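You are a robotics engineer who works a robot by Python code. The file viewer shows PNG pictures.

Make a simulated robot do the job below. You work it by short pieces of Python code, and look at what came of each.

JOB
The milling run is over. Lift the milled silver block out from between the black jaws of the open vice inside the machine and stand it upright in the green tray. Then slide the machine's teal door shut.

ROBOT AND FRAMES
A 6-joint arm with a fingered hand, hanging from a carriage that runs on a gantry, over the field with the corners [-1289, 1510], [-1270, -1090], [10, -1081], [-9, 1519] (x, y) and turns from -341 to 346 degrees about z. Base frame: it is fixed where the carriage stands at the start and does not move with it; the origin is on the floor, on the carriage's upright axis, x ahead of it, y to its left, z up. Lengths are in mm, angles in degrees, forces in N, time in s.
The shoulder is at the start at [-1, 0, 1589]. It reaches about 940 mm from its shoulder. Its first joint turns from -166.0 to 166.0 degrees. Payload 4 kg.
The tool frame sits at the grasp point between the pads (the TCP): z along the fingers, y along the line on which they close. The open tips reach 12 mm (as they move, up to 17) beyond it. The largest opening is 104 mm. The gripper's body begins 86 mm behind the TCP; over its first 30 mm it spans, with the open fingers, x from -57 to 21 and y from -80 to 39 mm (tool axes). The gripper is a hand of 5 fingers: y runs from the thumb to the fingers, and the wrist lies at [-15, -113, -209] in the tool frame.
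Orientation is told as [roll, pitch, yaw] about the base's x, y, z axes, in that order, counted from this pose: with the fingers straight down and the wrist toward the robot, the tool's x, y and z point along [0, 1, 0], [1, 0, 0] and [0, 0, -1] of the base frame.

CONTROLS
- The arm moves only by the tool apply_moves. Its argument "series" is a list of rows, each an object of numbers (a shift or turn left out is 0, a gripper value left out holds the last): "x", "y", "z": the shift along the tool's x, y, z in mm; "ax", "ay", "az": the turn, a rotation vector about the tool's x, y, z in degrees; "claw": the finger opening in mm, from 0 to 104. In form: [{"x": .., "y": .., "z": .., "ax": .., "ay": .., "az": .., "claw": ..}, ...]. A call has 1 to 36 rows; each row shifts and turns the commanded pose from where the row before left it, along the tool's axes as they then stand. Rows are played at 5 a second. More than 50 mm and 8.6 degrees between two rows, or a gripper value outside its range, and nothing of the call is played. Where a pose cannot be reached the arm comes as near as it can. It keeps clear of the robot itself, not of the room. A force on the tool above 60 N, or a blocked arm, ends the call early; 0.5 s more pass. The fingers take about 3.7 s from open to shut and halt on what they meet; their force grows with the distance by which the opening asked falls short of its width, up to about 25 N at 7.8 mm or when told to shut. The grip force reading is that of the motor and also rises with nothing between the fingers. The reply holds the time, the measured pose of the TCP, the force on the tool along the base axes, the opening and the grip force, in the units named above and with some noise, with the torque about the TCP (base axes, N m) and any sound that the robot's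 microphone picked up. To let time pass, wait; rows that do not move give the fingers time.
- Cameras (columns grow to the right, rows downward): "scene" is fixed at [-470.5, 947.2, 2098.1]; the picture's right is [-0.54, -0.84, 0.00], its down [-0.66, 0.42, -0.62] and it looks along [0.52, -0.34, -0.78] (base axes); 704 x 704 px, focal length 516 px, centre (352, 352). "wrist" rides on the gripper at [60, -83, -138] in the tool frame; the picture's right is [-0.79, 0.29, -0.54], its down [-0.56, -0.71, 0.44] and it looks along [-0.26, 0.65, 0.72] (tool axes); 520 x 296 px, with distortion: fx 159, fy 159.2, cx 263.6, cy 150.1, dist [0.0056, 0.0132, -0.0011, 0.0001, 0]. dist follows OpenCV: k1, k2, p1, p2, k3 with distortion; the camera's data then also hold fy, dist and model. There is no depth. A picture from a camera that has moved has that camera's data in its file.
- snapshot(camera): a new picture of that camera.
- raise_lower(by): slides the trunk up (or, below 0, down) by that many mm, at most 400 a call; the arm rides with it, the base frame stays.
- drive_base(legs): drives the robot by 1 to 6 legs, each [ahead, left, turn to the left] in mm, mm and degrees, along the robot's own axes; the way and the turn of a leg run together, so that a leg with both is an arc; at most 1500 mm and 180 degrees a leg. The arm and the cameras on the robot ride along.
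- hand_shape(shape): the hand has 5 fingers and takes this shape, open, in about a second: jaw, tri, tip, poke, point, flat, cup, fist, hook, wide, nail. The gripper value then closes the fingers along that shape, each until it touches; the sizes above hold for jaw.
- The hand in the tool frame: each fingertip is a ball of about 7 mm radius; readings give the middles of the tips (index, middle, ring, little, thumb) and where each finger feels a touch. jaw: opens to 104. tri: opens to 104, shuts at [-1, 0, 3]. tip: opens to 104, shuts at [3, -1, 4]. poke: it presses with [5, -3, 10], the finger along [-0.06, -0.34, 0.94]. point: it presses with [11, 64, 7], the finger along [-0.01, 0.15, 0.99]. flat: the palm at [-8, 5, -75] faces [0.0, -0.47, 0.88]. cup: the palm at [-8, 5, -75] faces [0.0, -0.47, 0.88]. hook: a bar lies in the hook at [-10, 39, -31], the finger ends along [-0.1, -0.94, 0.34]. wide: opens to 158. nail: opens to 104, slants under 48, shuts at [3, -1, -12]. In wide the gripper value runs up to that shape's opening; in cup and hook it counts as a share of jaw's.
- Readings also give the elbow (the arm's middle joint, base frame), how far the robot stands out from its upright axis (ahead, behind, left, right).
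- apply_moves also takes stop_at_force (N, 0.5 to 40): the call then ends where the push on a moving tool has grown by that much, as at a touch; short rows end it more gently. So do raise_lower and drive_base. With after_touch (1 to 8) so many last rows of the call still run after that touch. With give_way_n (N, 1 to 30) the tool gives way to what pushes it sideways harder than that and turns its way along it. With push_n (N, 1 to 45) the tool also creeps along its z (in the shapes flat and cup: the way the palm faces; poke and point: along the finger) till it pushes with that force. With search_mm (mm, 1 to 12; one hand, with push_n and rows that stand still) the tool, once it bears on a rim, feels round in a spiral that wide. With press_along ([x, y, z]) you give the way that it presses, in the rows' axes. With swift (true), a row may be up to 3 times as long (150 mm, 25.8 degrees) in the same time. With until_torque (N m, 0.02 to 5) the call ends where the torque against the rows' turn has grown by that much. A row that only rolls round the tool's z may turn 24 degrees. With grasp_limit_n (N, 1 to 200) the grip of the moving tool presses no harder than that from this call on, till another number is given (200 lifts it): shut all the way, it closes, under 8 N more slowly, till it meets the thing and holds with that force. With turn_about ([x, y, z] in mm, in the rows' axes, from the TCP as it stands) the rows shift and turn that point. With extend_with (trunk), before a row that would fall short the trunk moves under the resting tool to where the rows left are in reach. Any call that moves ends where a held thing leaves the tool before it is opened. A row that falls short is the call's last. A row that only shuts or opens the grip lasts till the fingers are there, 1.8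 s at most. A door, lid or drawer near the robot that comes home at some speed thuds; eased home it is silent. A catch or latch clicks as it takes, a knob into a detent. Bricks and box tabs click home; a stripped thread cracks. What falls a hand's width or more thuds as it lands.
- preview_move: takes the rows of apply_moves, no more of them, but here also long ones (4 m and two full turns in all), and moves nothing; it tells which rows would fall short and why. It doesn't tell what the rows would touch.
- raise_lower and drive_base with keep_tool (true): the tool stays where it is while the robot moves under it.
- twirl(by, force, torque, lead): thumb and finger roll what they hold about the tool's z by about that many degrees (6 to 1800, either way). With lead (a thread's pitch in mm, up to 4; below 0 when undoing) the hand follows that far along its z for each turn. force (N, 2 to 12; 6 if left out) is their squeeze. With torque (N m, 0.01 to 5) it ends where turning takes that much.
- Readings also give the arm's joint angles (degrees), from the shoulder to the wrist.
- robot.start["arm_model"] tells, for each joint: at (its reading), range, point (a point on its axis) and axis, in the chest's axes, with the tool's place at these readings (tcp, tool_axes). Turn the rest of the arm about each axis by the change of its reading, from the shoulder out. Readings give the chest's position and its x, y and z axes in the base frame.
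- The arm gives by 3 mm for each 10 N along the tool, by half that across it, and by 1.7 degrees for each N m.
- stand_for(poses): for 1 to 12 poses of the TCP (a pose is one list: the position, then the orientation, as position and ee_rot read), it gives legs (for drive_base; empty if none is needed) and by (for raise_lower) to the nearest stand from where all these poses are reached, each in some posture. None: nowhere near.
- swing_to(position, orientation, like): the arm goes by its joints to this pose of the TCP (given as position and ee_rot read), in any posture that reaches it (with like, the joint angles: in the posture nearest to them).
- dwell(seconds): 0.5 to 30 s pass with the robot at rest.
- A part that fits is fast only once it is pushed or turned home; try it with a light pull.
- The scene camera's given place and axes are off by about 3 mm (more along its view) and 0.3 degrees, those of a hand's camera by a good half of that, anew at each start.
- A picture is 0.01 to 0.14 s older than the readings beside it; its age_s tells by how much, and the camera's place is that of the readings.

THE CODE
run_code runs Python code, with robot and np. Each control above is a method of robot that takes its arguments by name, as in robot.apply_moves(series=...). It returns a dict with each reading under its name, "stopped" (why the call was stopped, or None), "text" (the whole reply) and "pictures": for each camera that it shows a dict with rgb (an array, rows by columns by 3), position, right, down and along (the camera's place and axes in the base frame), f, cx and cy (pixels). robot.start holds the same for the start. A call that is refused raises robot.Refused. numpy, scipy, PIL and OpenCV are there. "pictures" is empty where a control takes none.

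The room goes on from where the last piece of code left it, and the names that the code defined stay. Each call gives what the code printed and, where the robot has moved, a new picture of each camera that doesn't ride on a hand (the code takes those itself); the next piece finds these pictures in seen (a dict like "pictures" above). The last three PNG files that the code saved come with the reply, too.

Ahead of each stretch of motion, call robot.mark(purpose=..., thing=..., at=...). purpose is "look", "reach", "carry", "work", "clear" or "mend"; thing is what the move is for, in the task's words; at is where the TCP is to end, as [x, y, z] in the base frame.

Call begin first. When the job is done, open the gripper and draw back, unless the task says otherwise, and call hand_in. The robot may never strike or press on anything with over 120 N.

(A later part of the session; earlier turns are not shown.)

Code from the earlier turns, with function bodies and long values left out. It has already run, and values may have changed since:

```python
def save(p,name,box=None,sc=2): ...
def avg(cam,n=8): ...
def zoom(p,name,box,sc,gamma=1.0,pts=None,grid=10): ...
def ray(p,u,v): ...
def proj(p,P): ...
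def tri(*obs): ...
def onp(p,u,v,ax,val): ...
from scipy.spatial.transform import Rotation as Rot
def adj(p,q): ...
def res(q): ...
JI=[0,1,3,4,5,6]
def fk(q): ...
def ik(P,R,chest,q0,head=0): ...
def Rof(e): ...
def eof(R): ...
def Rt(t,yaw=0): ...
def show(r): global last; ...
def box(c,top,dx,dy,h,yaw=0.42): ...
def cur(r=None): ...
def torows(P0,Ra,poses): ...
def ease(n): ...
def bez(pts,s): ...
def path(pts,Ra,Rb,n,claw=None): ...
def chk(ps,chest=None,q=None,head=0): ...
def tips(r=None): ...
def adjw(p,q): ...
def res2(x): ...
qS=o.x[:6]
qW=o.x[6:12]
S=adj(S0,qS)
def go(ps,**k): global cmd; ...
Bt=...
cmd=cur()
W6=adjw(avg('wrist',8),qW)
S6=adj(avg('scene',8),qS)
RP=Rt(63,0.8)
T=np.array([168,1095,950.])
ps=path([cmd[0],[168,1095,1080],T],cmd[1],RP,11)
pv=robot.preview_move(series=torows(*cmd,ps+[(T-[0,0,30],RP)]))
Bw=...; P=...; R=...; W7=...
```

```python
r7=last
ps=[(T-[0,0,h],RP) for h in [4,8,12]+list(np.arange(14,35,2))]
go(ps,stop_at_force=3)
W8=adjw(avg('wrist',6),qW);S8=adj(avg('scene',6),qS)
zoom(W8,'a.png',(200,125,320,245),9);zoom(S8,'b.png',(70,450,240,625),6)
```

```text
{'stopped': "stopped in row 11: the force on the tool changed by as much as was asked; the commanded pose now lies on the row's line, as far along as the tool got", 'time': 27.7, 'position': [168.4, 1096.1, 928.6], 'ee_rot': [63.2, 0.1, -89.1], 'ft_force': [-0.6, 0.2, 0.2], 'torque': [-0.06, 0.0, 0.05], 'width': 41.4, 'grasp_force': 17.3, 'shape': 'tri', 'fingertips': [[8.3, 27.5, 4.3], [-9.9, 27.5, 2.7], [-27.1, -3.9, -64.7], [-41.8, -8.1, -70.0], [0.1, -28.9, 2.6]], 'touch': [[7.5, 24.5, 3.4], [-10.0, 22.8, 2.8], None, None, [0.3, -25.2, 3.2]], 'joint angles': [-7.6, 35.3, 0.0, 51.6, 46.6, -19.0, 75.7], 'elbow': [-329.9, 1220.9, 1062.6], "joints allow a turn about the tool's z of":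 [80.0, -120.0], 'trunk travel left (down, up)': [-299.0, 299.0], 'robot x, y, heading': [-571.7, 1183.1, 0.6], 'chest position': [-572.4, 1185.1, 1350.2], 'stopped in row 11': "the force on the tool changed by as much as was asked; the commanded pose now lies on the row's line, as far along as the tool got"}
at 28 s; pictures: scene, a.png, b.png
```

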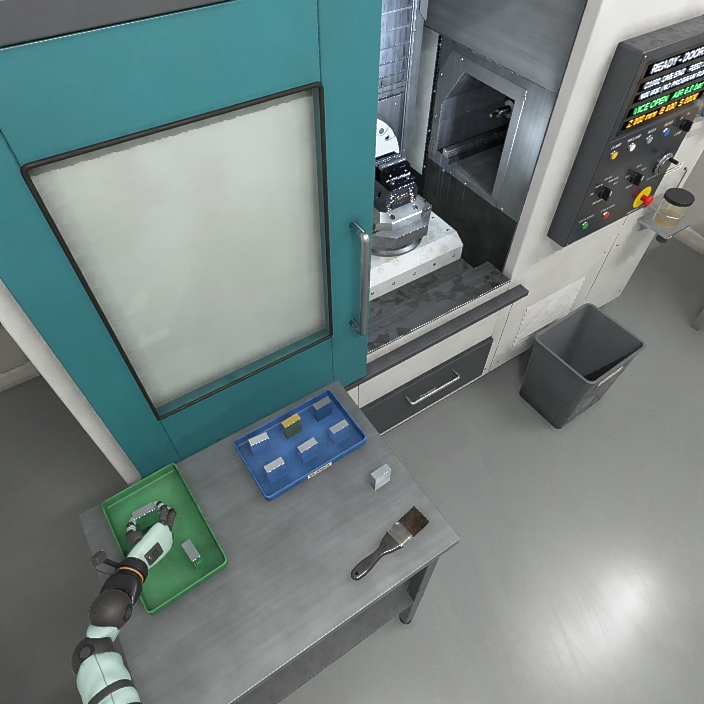

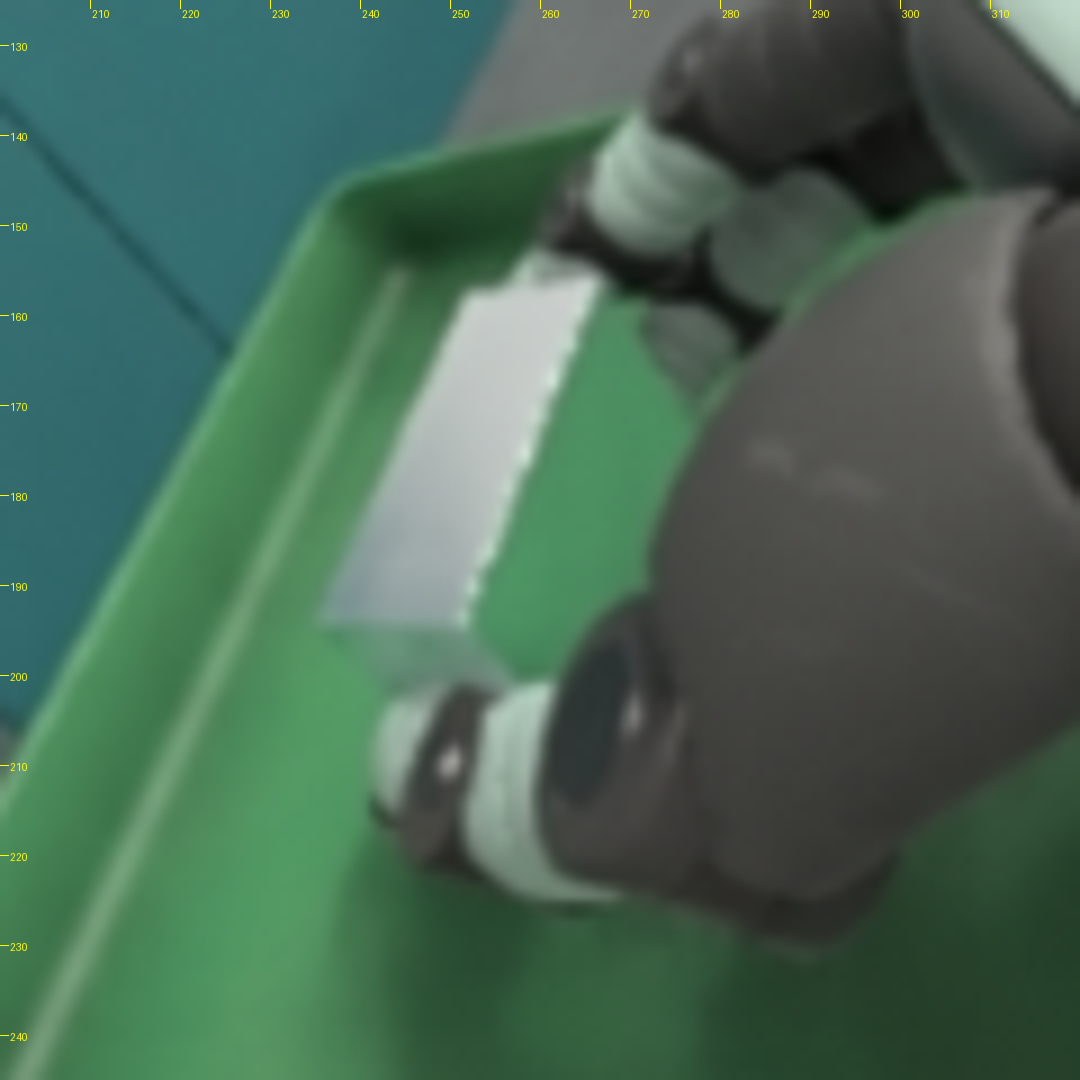

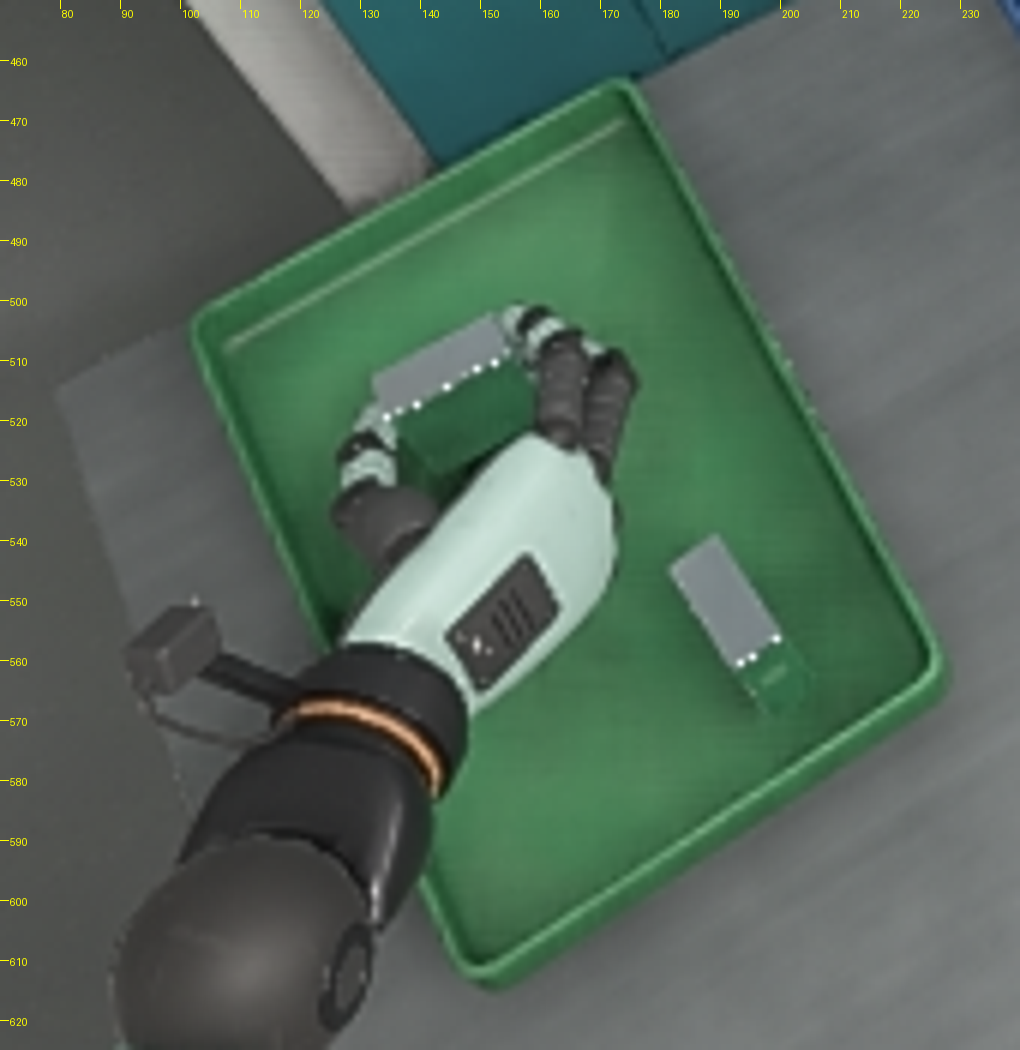

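```python
print('low bend',tri((S,362.5,332),(W6,299.5,92.5),(W7,828/3,113/3)),tri((S,352,321.5),(W6,291,95.3),(W7,803/3,124/3)))
print('top',tri((S,365,237),(W6,273.3,14.3)),tri((S,352,224.5),(W6,261.7,21.7)))
print('rail end',tri((S,520.5,284.3),(W6,313.3,85)),tri((S,528.5,291),(W6,319,83)),'jamb',tri((S,510,281),(W6,310.5,83)),'panel',tri((S,547.3,235),(W6,308.7,60)),tri((S,563,246.5),(W6,316.5,57)))
for t,yaw in ((90,0),(90,-20),(75,0)):
 for ch in ([-400,130,1350],[-450,60,1350]):
  print(t,yaw,ch)
  chk([(np.array([322+(404-y)*.0073,y,1180]),Rt(t,yaw)) for y in np.linspace(404,-350,6)],ch,[-30,50,0,60,50,-20,70])
```

```text
low bend (array([323. , 397.1, 995.3]), [2.6, 3.4, 4.7]) (array([ 365.4,  403.4, 1000.1]), [0.6, 0.7, 0.9])
top (array([ 311.7,  403.5, 1338.1]), [1.6, 1.6]) (array([ 365.1,  404.7, 1339.6]), [1.5, 1.5])
rail end (array([ 420.5, -425.3,  679. ]), [1.9, 1.9]) (array([ 367.1, -415.9,  685.6]), [2.5, 2.5]) jamb (array([ 421.7, -350.4,  735.7]), [3.5, 3.5]) panel (array([ 409.8, -471.8,  903.9]), [3.0, 3.0]) (array([ 339.8, -480. ,  897.5]), [1.6, 1.6])
90 0 [-400, 130, 1350]
[ 322.  404. 1180.] [-43.  68.   0.  14.  77.   1.  97.] 14.2 elb [-137.  380. 1244.] j5 [  36.  544. 1173.] wr [ 101.  500. 1171.]
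[ 323.  253. 1180.] [-34.  71.   0.   2.  79.   6. 108.] 33.0 elb [ -95.  334. 1261.] j5 [  91.  458. 1151.] wr [ 145.  402. 1147.]
[ 324.  102. 1180.] [-21.  68.   0.   2.  76.  13. 112.] 68.5 elb [ -62.  261. 1245.] j5 [ 142.  340. 1126.] wr [ 186.  275. 1120.]
[ 325.  -48. 1180.] [ -6.  66.   0.   2.  66.  21. 114.] 86.7 elb [ -42.  166. 1234.] j5 [ 171.  188. 1108.] wr [ 208.  121. 1096.]
[ 326. -199. 1180.] [ 13.  67.   0.   2.  43.  29. 108.] 82.7 elb [ -49.   52. 1236.] j5 [ 162.    5. 1111.] wr [ 203.  -58. 1090.]
[ 328. -350. 1180.] [36. 71.  0.  2. -1. 21. 90.] 35.9 elb [-102.  -86. 1265.] j5 [  80. -218. 1158.] wr [ 141. -261. 1136.]
90 0 [-450, 60, 1350]
[ 322.  404. 1180.] [-43.  70.   0.  13.  66.  -1.  95.] 60.7 elb [-182.  309. 1257.] j5 [  -6.  472. 1192.] wr [  66.  441. 1188.]
[ 323.  253. 1180.] [-35.  68.   0.  14.  70.   2.  97.] 7.9 elb [-152.  267. 1244.] j5 [  43.  403. 1172.] wr [ 107.  358. 1169.]
[ 324.  102. 1180.] [-24.  71.   0.   2.  69.   9. 107.] 30.1 elb [-114.  210. 1264.] j5 [  91.  301. 1156.] wr [ 145.  245. 1148.]
[ 325.  -48. 1180.] [-11.  70.   0.   2.  62.  15. 108.] 54.6 elb [ -91.  127. 1254.] j5 [ 127.  168. 1140.] wr [ 174.  107. 1128.]
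[ 326. -199. 1180.] [  6.  69.   0.   2.  45.  21. 105.] 58.8 elb [ -87.   25. 1252.] j5 [ 133.    3. 1137.] wr [ 180.  -56. 1120.]
[ 328. -350. 1180.] [25. 72.  0.  2. 14. 20. 95.] 29.5 elb [-117.  -98. 1268.] j5 [  87. -194. 1163.] wr [ 145. -242. 1142.]
90 -20 [-400, 130, 1350]
[ 322.  404. 1180.] [-44.  70.   0.  13.  84.  -3.  96.] 70.9 elb [-138.  386. 1257.] j5 [  34.  553. 1190.] wr [  94.  503. 1189.]
[ 323.  253. 1180.] [-34.  68.   0.  14.  84.  -0.  98.] 25.2 elb [-100.  332. 1242.] j5 [  98.  465. 1170.] wr [ 148.  405. 1169.]
[ 324.  102. 1180.] [-23.  71.   0.   2.  84.   3. 107.] 14.8 elb [ -61.  273. 1266.] j5 [ 147.  361. 1160.] wr [ 184.  292. 1158.]
[ 325.  -48. 1180.] [ -9.  71.   0.   2.  76.   8. 108.] 36.0 elb [ -38.  188. 1260.] j5 [ 183.  224. 1151.] wr [ 213.  152. 1145.]
[ 326. -199. 1180.] [  6.  71.   0.   2.  61.  12. 106.] 37.9 elb [ -35.   91. 1262.] j5 [ 188.   67. 1153.] wr [ 217.   -5. 1142.]
[ 328. -350. 1180.] [ 23.  73.   0.   2.  38.  14. 100.] 14.0 elb [ -59.  -14. 1274.] j5 [ 150. -103. 1173.] wr [ 187. -170. 1156.]
90 -20 [-450, 60, 1350]
[ 322.  404. 1180.] [-44.  72.   0.  13.  74.  -4.  95.] 116.4 elb [-186.  317. 1266.] j5 [ -14.  485. 1204.] wr [  54.  447. 1202.]
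[ 323.  253. 1180.] [-36.  70.   0.  13.  78.  -2.  96.] 63.7 elb [-155.  276. 1256.] j5 [  39.  417. 1190.] wr [  97.  365. 1188.]
[ 324.  102. 1180.] [-26.  68.   0.  14.  78.   0.  97.] 22.3 elb [-123.  218. 1247.] j5 [  92.  322. 1176.] wr [ 140.  261. 1174.]
[ 325.  -48. 1180.] [-13.  72.   0.   2.  72.   5. 105.] 2.5 elb [ -90.  146. 1272.] j5 [ 130.  198. 1170.] wr [ 171.  132. 1164.]
[ 326. -199. 1180.] [  1.  72.   0.   2.  60.   9. 104.] 11.5 elb [ -80.   56. 1272.] j5 [ 146.   53. 1169.] wr [ 183.  -15. 1159.]
[ 328. -350. 1180.] [16. 68.  0. 13. 41.  6. 95.] 0.3 elb [-101.  -41. 1246.] j5 [ 128. -106. 1174.] wr [ 169. -172. 1165.]
75 0 [-400, 130, 1350]
[ 322.  404. 1180.] [-43.  74.   0.  11.  78. -11.  86.] 8.3 elb [-130.  386. 1283.] j5 [  45.  552. 1223.] wr [ 109.  507. 1221.]
[ 323.  253. 1180.] [-34.  76.   0.   2.  80.  -8.  91.] 41.4 elb [ -90.  339. 1298.] j5 [ 103.  470. 1211.] wr [ 158.  414. 1209.]
[ 324.  102. 1180.] [-22.  75.   0.   2.  77.  -5.  91.] 79.3 elb [ -55.  271. 1290.] j5 [ 160.  358. 1199.] wr [ 204.  294. 1196.]
[ 325.  -48. 1180.] [-8. 75.  0.  2. 68. -2. 91.] 100.5 elb [ -31.  182. 1286.] j5 [ 197.  214. 1192.] wr [ 235.  147. 1186.]
[ 326. -199. 1180.] [ 9. 75.  0.  2. 49.  2. 89.] 99.4 elb [ -32.   73. 1288.] j5 [ 196.   37. 1195.] wr [ 236.  -29. 1184.]
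[ 328. -350. 1180.] [37. 77.  0.  2. -2. -0. 81.] 49.8 elb [ -99.  -93. 1303.] j5 [  90. -233. 1220.] wr [ 153. -276. 1206.]
75 0 [-450, 60, 1350]
[ 322.  404. 1180.] [-43.  75.   0.  11.  67. -12.  87.] 55.7 elb [-176.  313. 1289.] j5 [   1.  478. 1232.] wr [  73.  446. 1230.]
[ 323.  253. 1180.] [-35.  74.   0.  11.  71. -10.  86.] 1.9 elb [-145.  273. 1282.] j5 [  53.  411. 1222.] wr [ 115.  364. 1220.]
[ 324.  102. 1180.] [-25.  77.   0.   2.  70.  -7.  90.] 38.6 elb [-109.  215. 1300.] j5 [ 104.  312. 1215.] wr [ 158.  256. 1210.]
[ 325.  -48. 1180.] [-12.  76.   0.   2.  63.  -4.  90.] 65.1 elb [ -84.  137. 1296.] j5 [ 144.  184. 1209.] wr [ 192.  123. 1202.]
[ 326. -199. 1180.] [ 4. 76.  0.  2. 48. -1. 88.] 71.3 elb [ -77.   37. 1297.] j5 [ 156.   23. 1210.] wr [ 203.  -39. 1199.]
[ 328. -350. 1180.] [24. 77.  0.  2. 16. -1. 83.] 42.0 elb [-108.  -94. 1305.] j5 [ 106. -191. 1222.] wr [ 164. -241. 1209.]
at 28 s; pictures: none, as the robot has not moved
```

```python
import itertools,time
def trial(t,yaw,ch,z,ys=np.linspace(-360,404,7)):
    q=[30,55,0,50,10,-20,80];out=[]
    for y in ys:
        q,e,pt=ik(np.array([322+(404-y)*.0073,y,z]),Rt(t,yaw),np.array(ch),q);out.append(q)
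        if e>0.5:return None
    return np.array(out)
t0=time.time();good=[]
for t,yaw,cx,cy,z in itertools.product((63,75,90),(0,10,20),(-300,-380,-450),(150,220,290),(1090,1180)):
    if time.time()-t0>100:print('cut',t,yaw);break
    o_=trial(t,yaw,[cx,cy,1350],z)
    if o_ is not None: good.append((t,yaw,cx,cy,z));print(good[-1],'j4min',o_[:,3].min().round(),'j5max',o_[:,4].max().round(),'j6',o_[:,5].min().round(),o_[:,5].max().round(),'maxstep',np.abs(np.diff(o_,axis=0)).max().round())
```

```text
(63, 10, -380, 150, 1090) j4min 40.0 j5max 76.0 j6 -49.0 -25.0 maxstep 33.0
(63, 10, -380, 150, 1180) j4min 50.0 j5max 83.0 j6 -60.0 -27.0 maxstep 31.0
(63, 20, -300, 150, 1090) j4min 54.0 j5max 81.0 j6 -59.0 -31.0 maxstep 40.0
(63, 20, -380, 150, 1180) j4min 34.0 j5max 76.0 j6 -64.0 -31.0 maxstep 44.0
(75, 0, -380, 150, 1180) j4min 34.0 j5max 84.0 j6 -43.0 -13.0 maxstep 38.0
(75, 0, -380, 220, 1180) j4min 28.0 j5max 82.0 j6 -44.0 -16.0 maxstep 42.0
(75, 10, -300, 150, 1090) j4min 62.0 j5max 81.0 j6 -42.0 -16.0 maxstep 29.0
(75, 10, -300, 220, 1090) j4min 35.0 j5max 78.0 j6 -42.0 -12.0 maxstep 41.0
(75, 10, -300, 220, 1180) j4min 50.0 j5max 84.0 j6 -56.0 -22.0 maxstep 38.0
(75, 10, -380, 150, 1090) j4min 36.0 j5max 72.0 j6 -36.0 -12.0 maxstep 35.0
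(75, 10, -380, 150, 1180) j4min 50.0 j5max 76.0 j6 -48.0 -19.0 maxstep 29.0
(75, 20, -300, 150, 1090) j4min 49.0 j5max 71.0 j6 -44.0 -18.0 maxstep 33.0
(75, 20, -300, 150, 1180) j4min 60.0 j5max 78.0 j6 -59.0 -26.0 maxstep 42.0
(75, 20, -300, 220, 1180) j4min 22.0 j5max 76.0 j6 -57.0 -13.0 maxstep 53.0
(75, 20, -380, 150, 1180) j4min 32.0 j5max 67.0 j6 -52.0 -18.0 maxstep 41.0
(90, 0, -300, 220, 1090) j4min 38.0 j5max 82.0 j6 -19.0 3.0 maxstep 36.0
(90, 0, -300, 220, 1180) j4min 55.0 j5max 83.0 j6 -33.0 -4.0 maxstep 29.0
(90, 0, -380, 150, 1180) j4min 22.0 j5max 81.0 j6 -26.0 1.0 maxstep 49.0
(90, 10, -300, 150, 1090) j4min 54.0 j5max 75.0 j6 -21.0 -3.0 maxstep 28.0
(90, 10, -300, 150, 1180) j4min 67.0 j5max 77.0 j6 -36.0 -7.0 maxstep 27.0
(90, 10, -300, 220, 1180) j4min 43.0 j5max 73.0 j6 -36.0 -7.0 maxstep 37.0
(90, 10, -380, 150, 1180) j4min 44.0 j5max 70.0 j6 -29.0 -6.0 maxstep 32.0
(90, 20, -300, 150, 1090) j4min 37.0 j5max 63.0 j6 -23.0 3.0 maxstep 40.0
(90, 20, -300, 150, 1180) j4min 55.0 j5max 66.0 j6 -38.0 -11.0 maxstep 32.0
at 28 s; pictures: none, as the robot has not moved
```

```python
def det(q):
    p,R,_=fk(q);J=[]
    for i in JI:
        q2=np.array(q,float);q2[i]+=.01;p2,R2,_=fk(q2);J.append(np.r_[(p2-p)/300,Rot.from_matrix(R2@R.T).as_rotvec()]/np.radians(.01))
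    J=np.array(J);return np.sign(np.linalg.det(J))*np.linalg.svd(J)[1][-1]
def chk(ps,chest=None,q=None,head=None):
    chest=np.array(last['chest position']) if chest is None else np.array(chest);q=last['joint angles'] if q is None else q
    head=last['robot x, y, heading'][2] if head is None else head
    for p in ps:
        q,e,pt=ik(p[0],p[1],chest,q,head);print(p[0].round(0),q.round(0),round(e,1),round(det(q),3),'elb',pt[3].round(0),'j5',pt[4].round(0))
    return q
CH=np.array([-310,170,1350.]);TH=25;PRE=np.array([235,390,1200.]);RD=Rt(90,10)
Hm=Rot.from_euler('z',-TH,degrees=True).as_matrix()
c0=np.array(last['chest position']);UP=c0+Hm@(PRE-CH);RU=Hm@RD
P,R=cmd
ret=[(P+[-3,0,4],R,72),(P+[-12,0,16],R,72),(P+[-25,0,36],R,72)]
rv=Rot.from_matrix(R.T@RU).as_rotvec()
ret+=[(bez([P+[-25,0,36],P+[-70,0,120],UP],s),R@Rot.from_rotvec(rv*s).as_matrix(),72) for s in (.11,.24,.38,.52,.66,.79,.9,.97,1)]
q=chk(ret);print()
q=chk([(PRE,RD),(np.array([280,398,1200]),RD)]+[(np.array([325+(405-y)*.0073,y,1200]),RD) for y in np.linspace(405,-365,15)],CH,q,25.6)
print(robot.preview_move(series=torows(P,R,ret))['text'])
```

```text
[ 165. 1096.  933.] [ -8.  34.   0.  54.  47. -20.  75.] 0.0 -0.281 elb [-333. 1220. 1060.] j5 [ -91. 1255. 1015.]
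[ 156. 1096.  945.] [ -8.  32.   0.  60.  48. -23.  71.] 0.0 -0.316 elb [-343. 1220. 1052.] j5 [ -99. 1256. 1024.]
[ 143. 1096.  965.] [ -8.  30.   0.  68.  51. -26.  67.] 0.0 -0.36 elb [-355. 1220. 1043.] j5 [-110. 1259. 1039.]
[ 133. 1097.  984.] [-10.  29.   0.  72.  54. -25.  66.] 0.0 -0.371 elb [-363. 1223. 1038.] j5 [-118. 1268. 1046.]
[ 120. 1099. 1009.] [-11.  27.   0.  77.  58. -24.  65.] 0.0 -0.381 elb [-371. 1228. 1033.] j5 [-129. 1280. 1057.]
[ 104. 1104. 1038.] [-14.  26.   0.  82.  63. -22.  63.] 0.0 -0.39 elb [-378. 1235. 1030.] j5 [-140. 1295. 1071.]
[  86. 1112. 1070.] [-16.  26.   0.  87.  68. -20.  60.] 0.0 -0.395 elb [-383. 1242. 1028.] j5 [-152. 1312. 1089.]
[  67. 1121. 1105.] [-19.  26.   0.  92.  72. -17.  57.] 0.0 -0.399 elb [-386. 1252. 1029.] j5 [-165. 1331. 1111.]
[  48. 1132. 1140.] [-22.  27.   0.  97.  77. -13.  54.] 0.0 -0.401 elb [-386. 1263. 1031.] j5 [-178. 1350. 1134.]
[  31. 1143. 1171.] [-25.  28.   0. 100.  80. -10.  51.] 0.0 -0.402 elb [-385. 1274. 1034.] j5 [-189. 1367. 1156.]
[  20. 1151. 1191.] [-27.  28.   0. 103.  82.  -8.  49.] 0.0 -0.403 elb [-384. 1282. 1038.] j5 [-197. 1378. 1172.]
[  15. 1154. 1200.] [-27.  29.   0. 104.  83.  -7.  48.] 0.0 -0.403 elb [-383. 1286. 1039.] j5 [-201. 1383. 1178.]

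[ 235.  390. 1200.] [-27.  29.   0. 104.  83.  -7.  48.] 0.0 -0.403 elb [-181.  341. 1039.] j5 [ -57.  506. 1178.]
[ 280  398 1200] [-24.  33.   0.  94.  79.  -8.  53.] 0.0 -0.385 elb [-154.  350. 1056.] j5 [ -12.  515. 1176.]
[ 325.  405. 1200.] [-20.  38.   0.  83.  75.  -9.  60.] 0.0 -0.355 elb [-127.  357. 1078.] j5 [  33.  521. 1175.]
[ 325.  350. 1200.] [-15.  33.   0.  93.  72. -13.  56.] 0.0 -0.397 elb [-131.  325. 1056.] j5 [  36.  469. 1171.]
[ 326.  295. 1200.] [-10.  29.   0. 101.  68. -17.  54.] 0.0 -0.414 elb [-135.  293. 1039.] j5 [  40.  416. 1166.]
[ 326.  240. 1200.] [ -3.  25.   0. 106.  63. -22.  54.] 0.0 -0.39 elb [-139.  263. 1026.] j5 [  44.  364. 1162.]
[ 327.  185. 1200.] [  4.  22.   0. 110.  57. -27.  55.] 0.0 -0.35 elb [-144.  235. 1017.] j5 [  48.  310. 1156.]
[ 327.  130. 1200.] [ 12.  20.   0. 113.  49. -31.  59.] 0.0 -0.314 elb [-149.  208. 1010.] j5 [  51.  254. 1150.]
[ 327.   75. 1200.] [ 21.  19.   0. 113.  39. -35.  65.] 0.0 -0.288 elb [-153.  181. 1007.] j5 [  53.  197. 1144.]
[ 328.   20. 1200.] [ 31.  19.   0. 113.  28. -38.  72.] 0.0 -0.274 elb [-155.  156. 1006.] j5 [  54.  137. 1140.]
[ 328.  -35. 1200.] [ 40.  20.   0. 110.  16. -39.  80.] 0.0 -0.275 elb [-154.  129. 1008.] j5 [  52.   76. 1137.]
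[ 329.  -90. 1200.] [ 49.  22.   0. 106.   5. -38.  87.] 0.0 -0.291 elb [-150.  101. 1015.] j5 [  49.   16. 1137.]
[ 329. -145. 1200.] [ 56.  25.   0. 101.  -5. -36.  93.] 0.0 -0.32 elb [-144.   71. 1026.] j5 [  46.  -43. 1139.]
[ 329. -200. 1200.] [ 63.  29.   0.  94. -12. -32.  97.] 0.0 -0.36 elb [-137.   38. 1041.] j5 [  43.  -99. 1143.]
[ 330. -255. 1200.] [ 68.  34.   0.  85. -18. -28.  99.] 0.0 -0.404 elb [-131.    5. 1061.] j5 [  40. -153. 1149.]
[ 330. -310. 1200.] [ 73.  41.   0.  74. -22. -23.  99.] 0.0 -0.386 elb [-125.  -30. 1089.] j5 [  38. -206. 1155.]
[ 331. -365. 1200.] [ 77.  48.   0.  59. -25. -16.  97.] 0.0 -0.31 elb [-118.  -67. 1127.] j5 [  37. -258. 1164.]
every row is in reach
fingertips at the last pose, as now bent (base frame): [[13.0, 1127.0, 1209.0], [12.0, 1127.0, 1191.0], [-46.0, 1176.0, 1174.0], [-50.0, 1181.0, 1158.0], [26.0, 1182.0, 1201.0]]
at 28 s; pictures: scene
```

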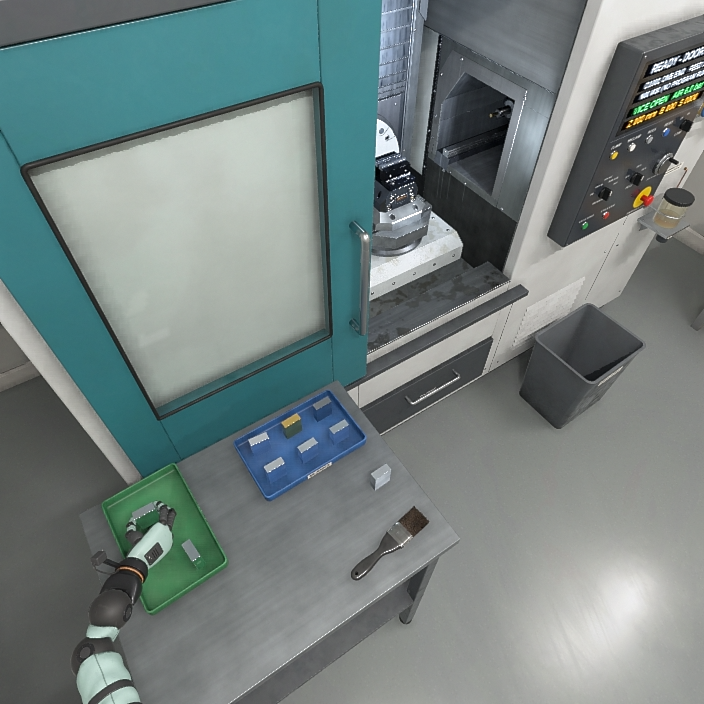

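```python
CH=np.array([-325,180,1350.]);ZH=1165;PRE=np.array([238,390,ZH])
UP=c0+Hm@(PRE-CH)
P,R=cmd
ret=[(P,R,72),(P+[-3,0,4],R,72),(P+[-12,0,16],R,72),(P+[-25,0,36],R,72)]
ret+=[(bez([P+[-25,0,36],P+[-70,0,120],UP],s),R@Rot.from_rotvec(rv*s).as_matrix(),72) for s in (.12,.27,.43,.59,.74,.87,.96,1)]
q=chk(ret[-1:],q=[-27,29,0,104,80,-7,48])
chk([(np.array([331,-365,ZH]),RD)],CH,[77,48,0,59,-25,-16,97],25.6)
robot.mark(purpose="clear",thing="milled silver block",at=UP.tolist())
go(ret)
S9=adj(avg('scene',6),qS);W9=adjw(avg('wrist',6),qW)
zoom(S9,'b.png',(70,450,240,625),6);zoom(W9,'a.png',(0,0,520,296),3,0.9,grid=20)
```

```text
[  27. 1137. 1165.] [-25.  26.   0.  99.  80.  -7.  55.] 0.0 -0.395 elb [-390. 1271. 1030.] j5 [-189. 1366. 1142.]
[ 331 -365 1165] [ 76.  51.   0.  47. -24.  -7.  93.] 0.0 -0.233 elb [-123.  -63. 1144.] j5 [  36. -255. 1140.]
{'stopped': None, 'time': 31.8, 'position': [27.0, 1139.6, 1166.2], 'ee_rot': [89.8, 0.2, -105.0], 'ft_force': [0.6, -0.3, -0.5], 'torque': [-0.01, -0.01, 0.0], 'width': 71.4, 'grasp_force': 0.0, 'shape': 'tri', 'fingertips': [[8.8, 42.9, 3.2], [-9.9, 42.9, 3.7], [-25.7, -7.1, -54.9], [-42.5, -9.6, -62.3], [-0.2, -43.8, 3.3]], 'joint angles': [-24.8, 27.0, 0.0, 98.6, 80.0, -7.4, 55.0], 'elbow': [-391.1, 1271.6, 1026.7], "joints allow a turn about the tool's z of": [10.0, -210.0], 'trunk travel left (down, up)': [-299.0, 299.0], 'robot x, y, heading': [-571.7, 1183.1, 0.6], 'chest position': [-572.5, 1185.1, 1350.2]}
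at 32 s; pictures: scene, b.png, a.png
```

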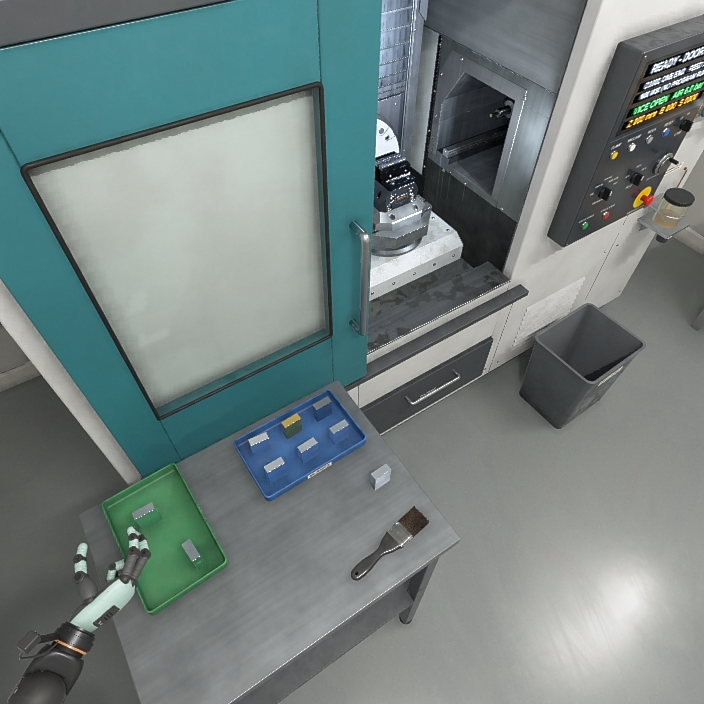

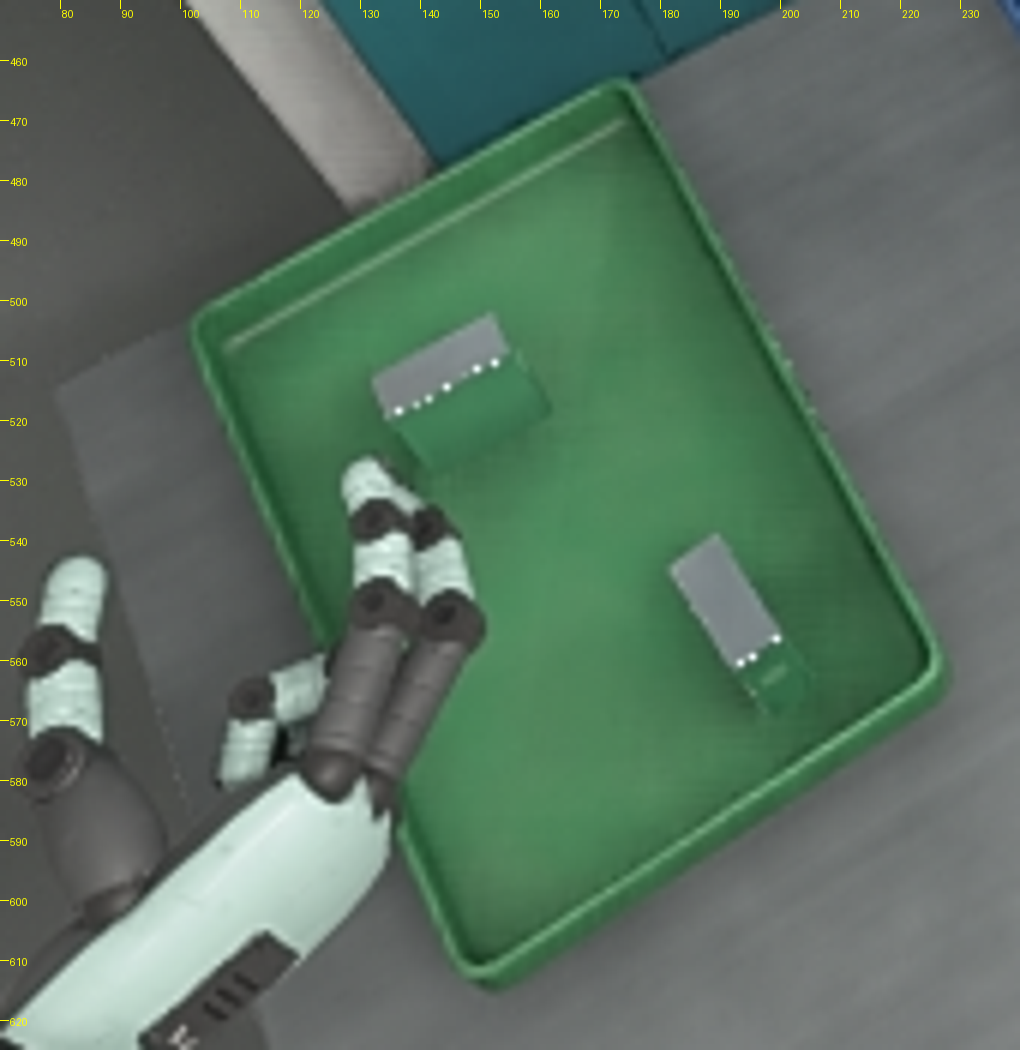

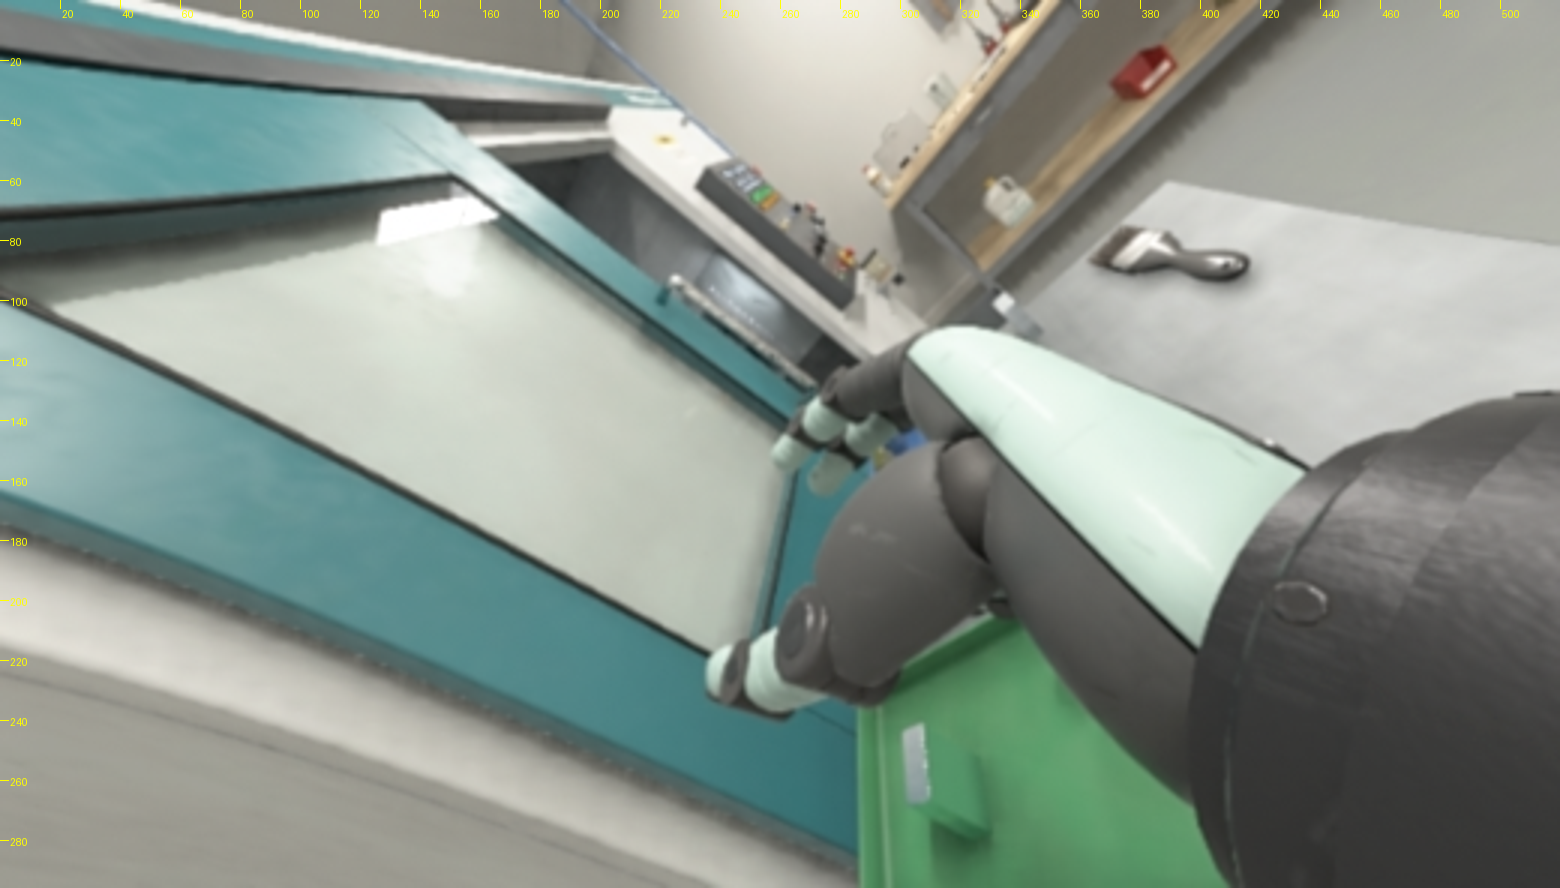

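```python
h0=last['robot x, y, heading'][2];th=np.radians(TH)
v=Rot.from_euler('z',-(h0+TH/2),degrees=True).apply(CH-c0)/(np.sin(th/2)/(th/2));print(v)
robot.mark(purpose="reach",thing="teal door handle",at=[325,405,ZH])
show(robot.drive_base(legs=[[float(v[0]),float(v[1]),TH]]))
show(robot.hand_shape(shape="jaw"))
cmd=cur()
S10=adj(avg('scene',6),qS);W10=adjw(avg('wrist',6),qW)
HB=[[312,403,z] for z in range(1000,1341,20)]
zoom(S10,'b.png',(300,200,450,400),6,pts=proj(S10,tips()));zoom(W10,'a.png',(0,0,520,296),3,0.9,grid=20,pts=proj(W10,HB))
```

```text
[   13.26 -1043.27    -0.2 ]
{'stopped': None, 'time': 37.2, 'position': [239.8, 398.3, 1164.7], 'ee_rot': [90.0, 0.0, -79.7], 'ft_force': [-0.3, -0.3, -0.7], 'torque': [0.03, 0.01, -0.04], 'width': 71.4, 'grasp_force': 0.2, 'shape': 'tri', 'fingertips': [[8.8, 42.9, 3.2], [-9.9, 42.9, 3.7], [-25.7, -7.1, -54.9], [-42.5, -9.6, -62.3], [-0.2, -43.8, 3.3]], 'joint angles': [-24.8, 26.9, 0.0, 98.4, 79.8, -7.2, 55.4], 'elbow': [-193.9, 337.7, 1028.4], 'trunk travel left (down, up)': [-299.0, 299.0], 'robot x, y, heading': [-323.3, 183.6, 25.7], 'chest position': [-323.5, 182.4, 1348.6]}
{'stopped': None, 'time': 38.1, 'position': [239.9, 397.8, 1164.7], 'ee_rot': [90.0, -0.1, -79.7], 'ft_force': [0.1, 0.1, 0.1], 'torque': [0.0, -0.03, 0.02], 'width': 97.7, 'grasp_force': 0.1, 'shape': 'jaw', 'fingertips': [[10.6, 57.8, 3.2], [-9.6, 59.4, 4.3], [-30.7, 52.8, 0.9], [-52.7, 45.9, -13.4], [-0.1, -59.0, 2.3]], 'joint angles': [-24.8, 26.9, 0.0, 98.4, 79.8, -7.2, 55.4], 'elbow': [-193.9, 337.7, 1028.4], 'trunk travel left (down, up)': [-299.0, 299.0], 'robot x, y, heading': [-323.2, 183.4, 25.7], 'chest position': [-323.4, 182.0, 1348.6]}
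at 40 s; pictures: scene, b.png, a.png
```

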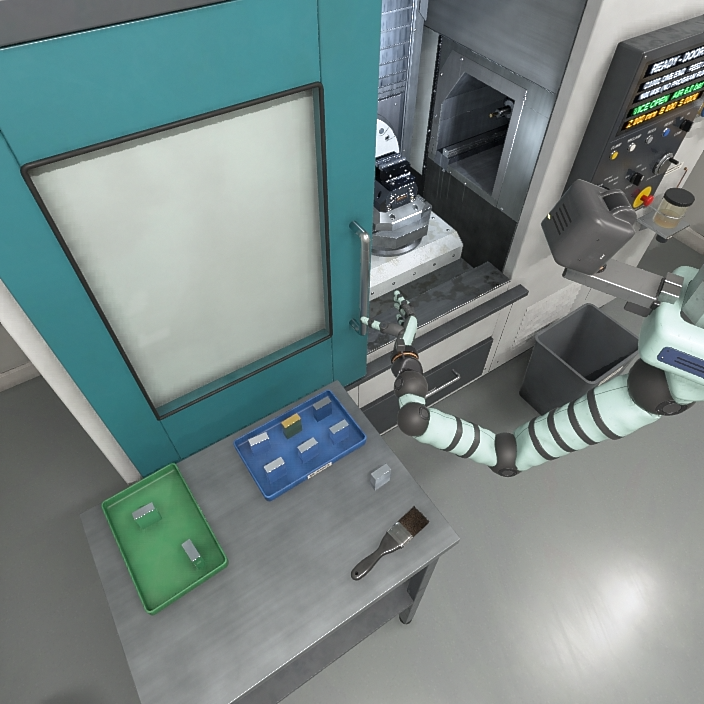

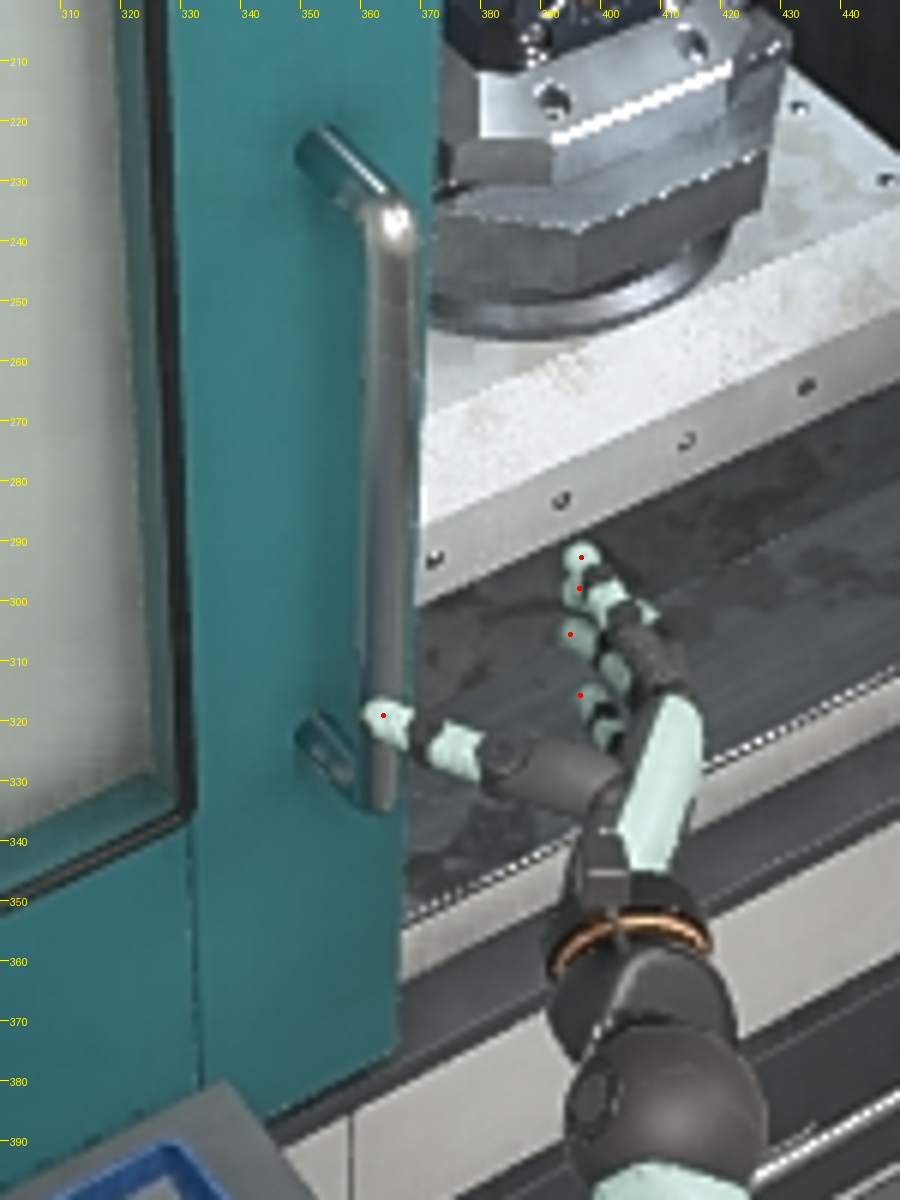

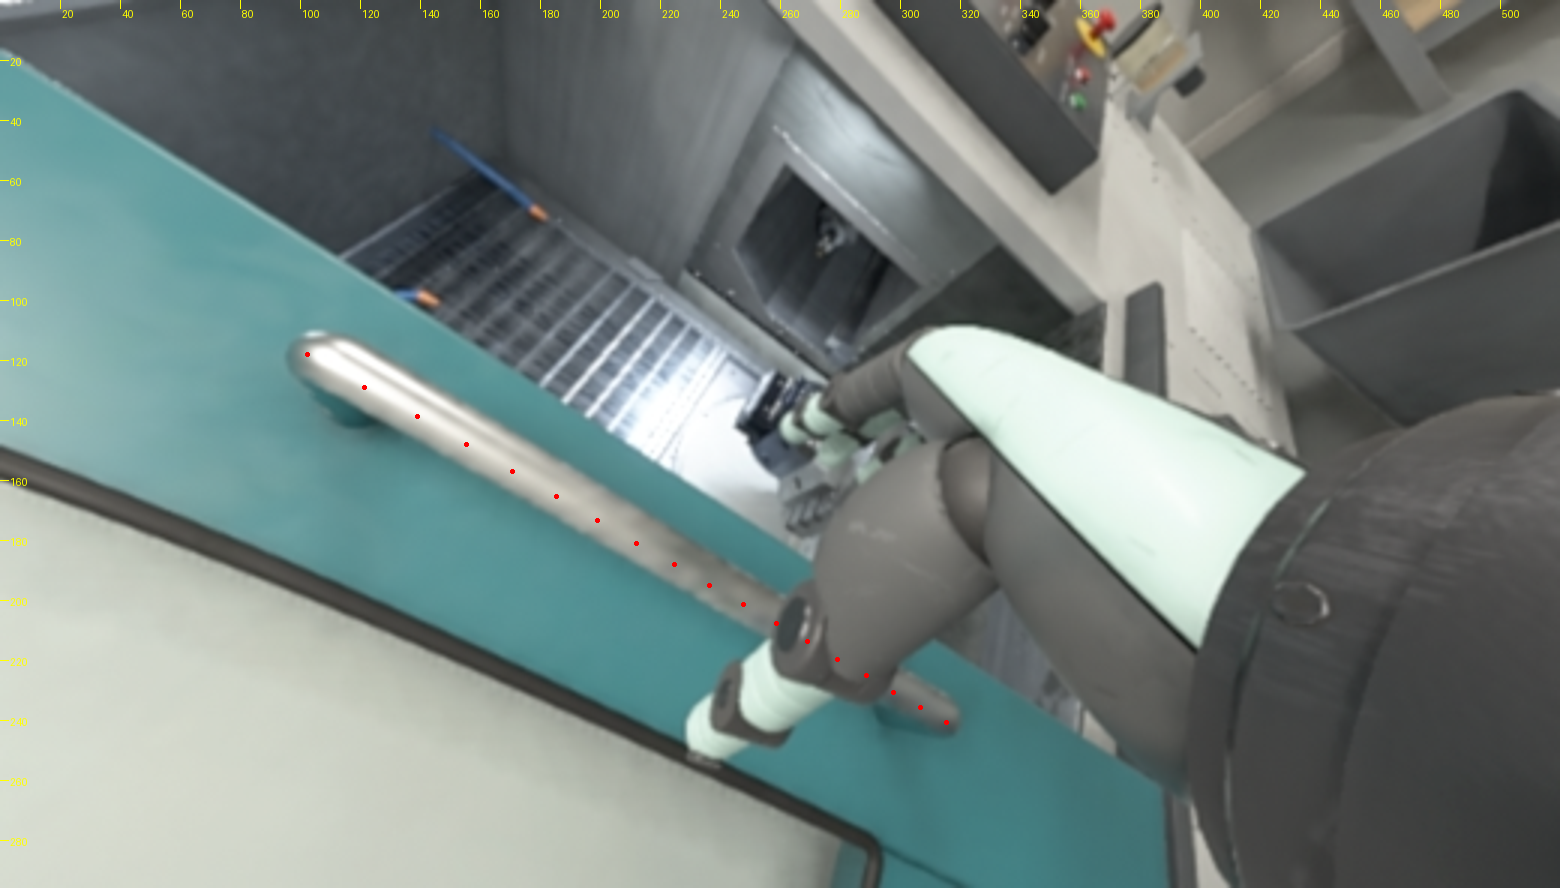

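```python
A=[];b=[]
for p,uv in [(W10,(470/3,438/3)),(W10,(678/3,558/3)),(S,(364.4,260)),(S,(363.4,305)),(W6,(282.7,40)),(W6,(292.3,70)),(W9,(740/3,330/3))]:
    o_,d=ray(p,*uv);n=np.array([-d[1],d[0]]);n/=np.linalg.norm(n);A.append(n);b.append(n@o_[:2])
hb=np.linalg.lstsq(np.array(A),np.array(b),rcond=None)[0];print(hb,np.array(A)@hb-b)
print('jamb',tri((S,510,281),(W10,1106/3,302/3)),'rail',tri((S,528.5,291),(W10,1160/3,282/3)),'panel',tri((S,563,246.5),(W10,1097/3,157/3)))
assert np.linalg.norm(hb-[312,402])<6
HG=np.r_[hb,ZH]+8*RD[:,2]
robot.mark(purpose="reach",thing="teal door handle",at=HG.tolist())
go(path([cmd[0],HG],cmd[1],RD,8,52))
if not last['stopped']:
    show(robot.apply_moves(series=[{'claw':0},{},{}],grasp_limit_n=200))
S11=adj(avg('scene',4),qS);W11=adjw(avg('wrist',4),qW)
zoom(S11,'b.png',(320,230,430,360),8);zoom(W11,'a.png',(0,0,520,296),3,0.9,grid=20)
```

```text
[312.4 401. ] [ 1.18  1.53 -2.42 -1.52  2.66 -1.84  0.88]
jamb (array([ 415.4, -346.8,  736.8]), [1.2, 1.2]) rail (array([ 371.7, -425.3,  674.4]), [4.3, 4.3]) panel (array([ 337.4, -475.3,  901.7]), [1.3, 1.3])
{'stopped': None, 'time': 41.8, 'position': [320.2, 401.5, 1163.6], 'ee_rot': [90.0, -0.1, -79.7], 'ft_force': [-0.1, 0.1, -0.3], 'torque': [0.0, 0.03, -0.02], 'width': 51.6, 'grasp_force': 0.0, 'shape': 'jaw', 'fingertips': [[9.5, 32.7, 4.1], [-9.6, 32.5, 3.6], [-29.4, 34.3, 0.8], [-49.9, 33.4, -12.2], [0.3, -33.5, 3.1]], 'joint angles': [-17.6, 35.1, 0.0, 81.2, 72.3, -8.6, 65.0], 'elbow': [-142.2, 354.3, 1064.0], "joints allow a turn about the tool's z of": [40.0, -260.0], 'trunk travel left (down, up)': [-299.0, 299.0], 'robot x, y, heading': [-323.2, 183.4, 25.7], 'chest position': [-323.5, 182.0, 1348.6]}
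{'stopped': None, 'time': 44.8, 'position': [323.2, 403.2, 1164.8], 'ee_rot': [89.9, -0.3, -79.7], 'ft_force': [7.7, 3.0, 0.1], 'mean force': [1.75, -0.19, 0.11], 'torque': [-0.16, 0.0, -0.01], 'width': 5.3, 'grasp_force': 25.1, 'shape': 'jaw', 'fingertips': [[6.0, 6.3, 2.2], [-9.5, 4.2, 2.4], [-27.4, 10.2, 0.0], [-46.5, 14.0, -11.7], [-0.8, -11.7, 0.5]], 'touch': [[6.8, 7.8, -6.4], [-10.3, 5.7, -3.1], [-27.0, 7.0, -3.9], [-46.4, 10.2, -12.0], [-0.2, -10.6, -7.7]], 'joint angles': [-17.5, 35.4, 0.0, 80.7, 72.0, -8.5, 65.0], 'elbow': [-143.4, 352.0, 1062.7], "joints allow a turn about the tool's z of": [40.0, -260.0], 'trunk travel left (down, up)': [-299.0, 299.0], 'robot x, y, heading': [-323.2, 183.4, 25.7], 'chest position': [-323.5, 182.8, 1348.8]}
at 45 s; pictures: scene, b.png, a.png
```

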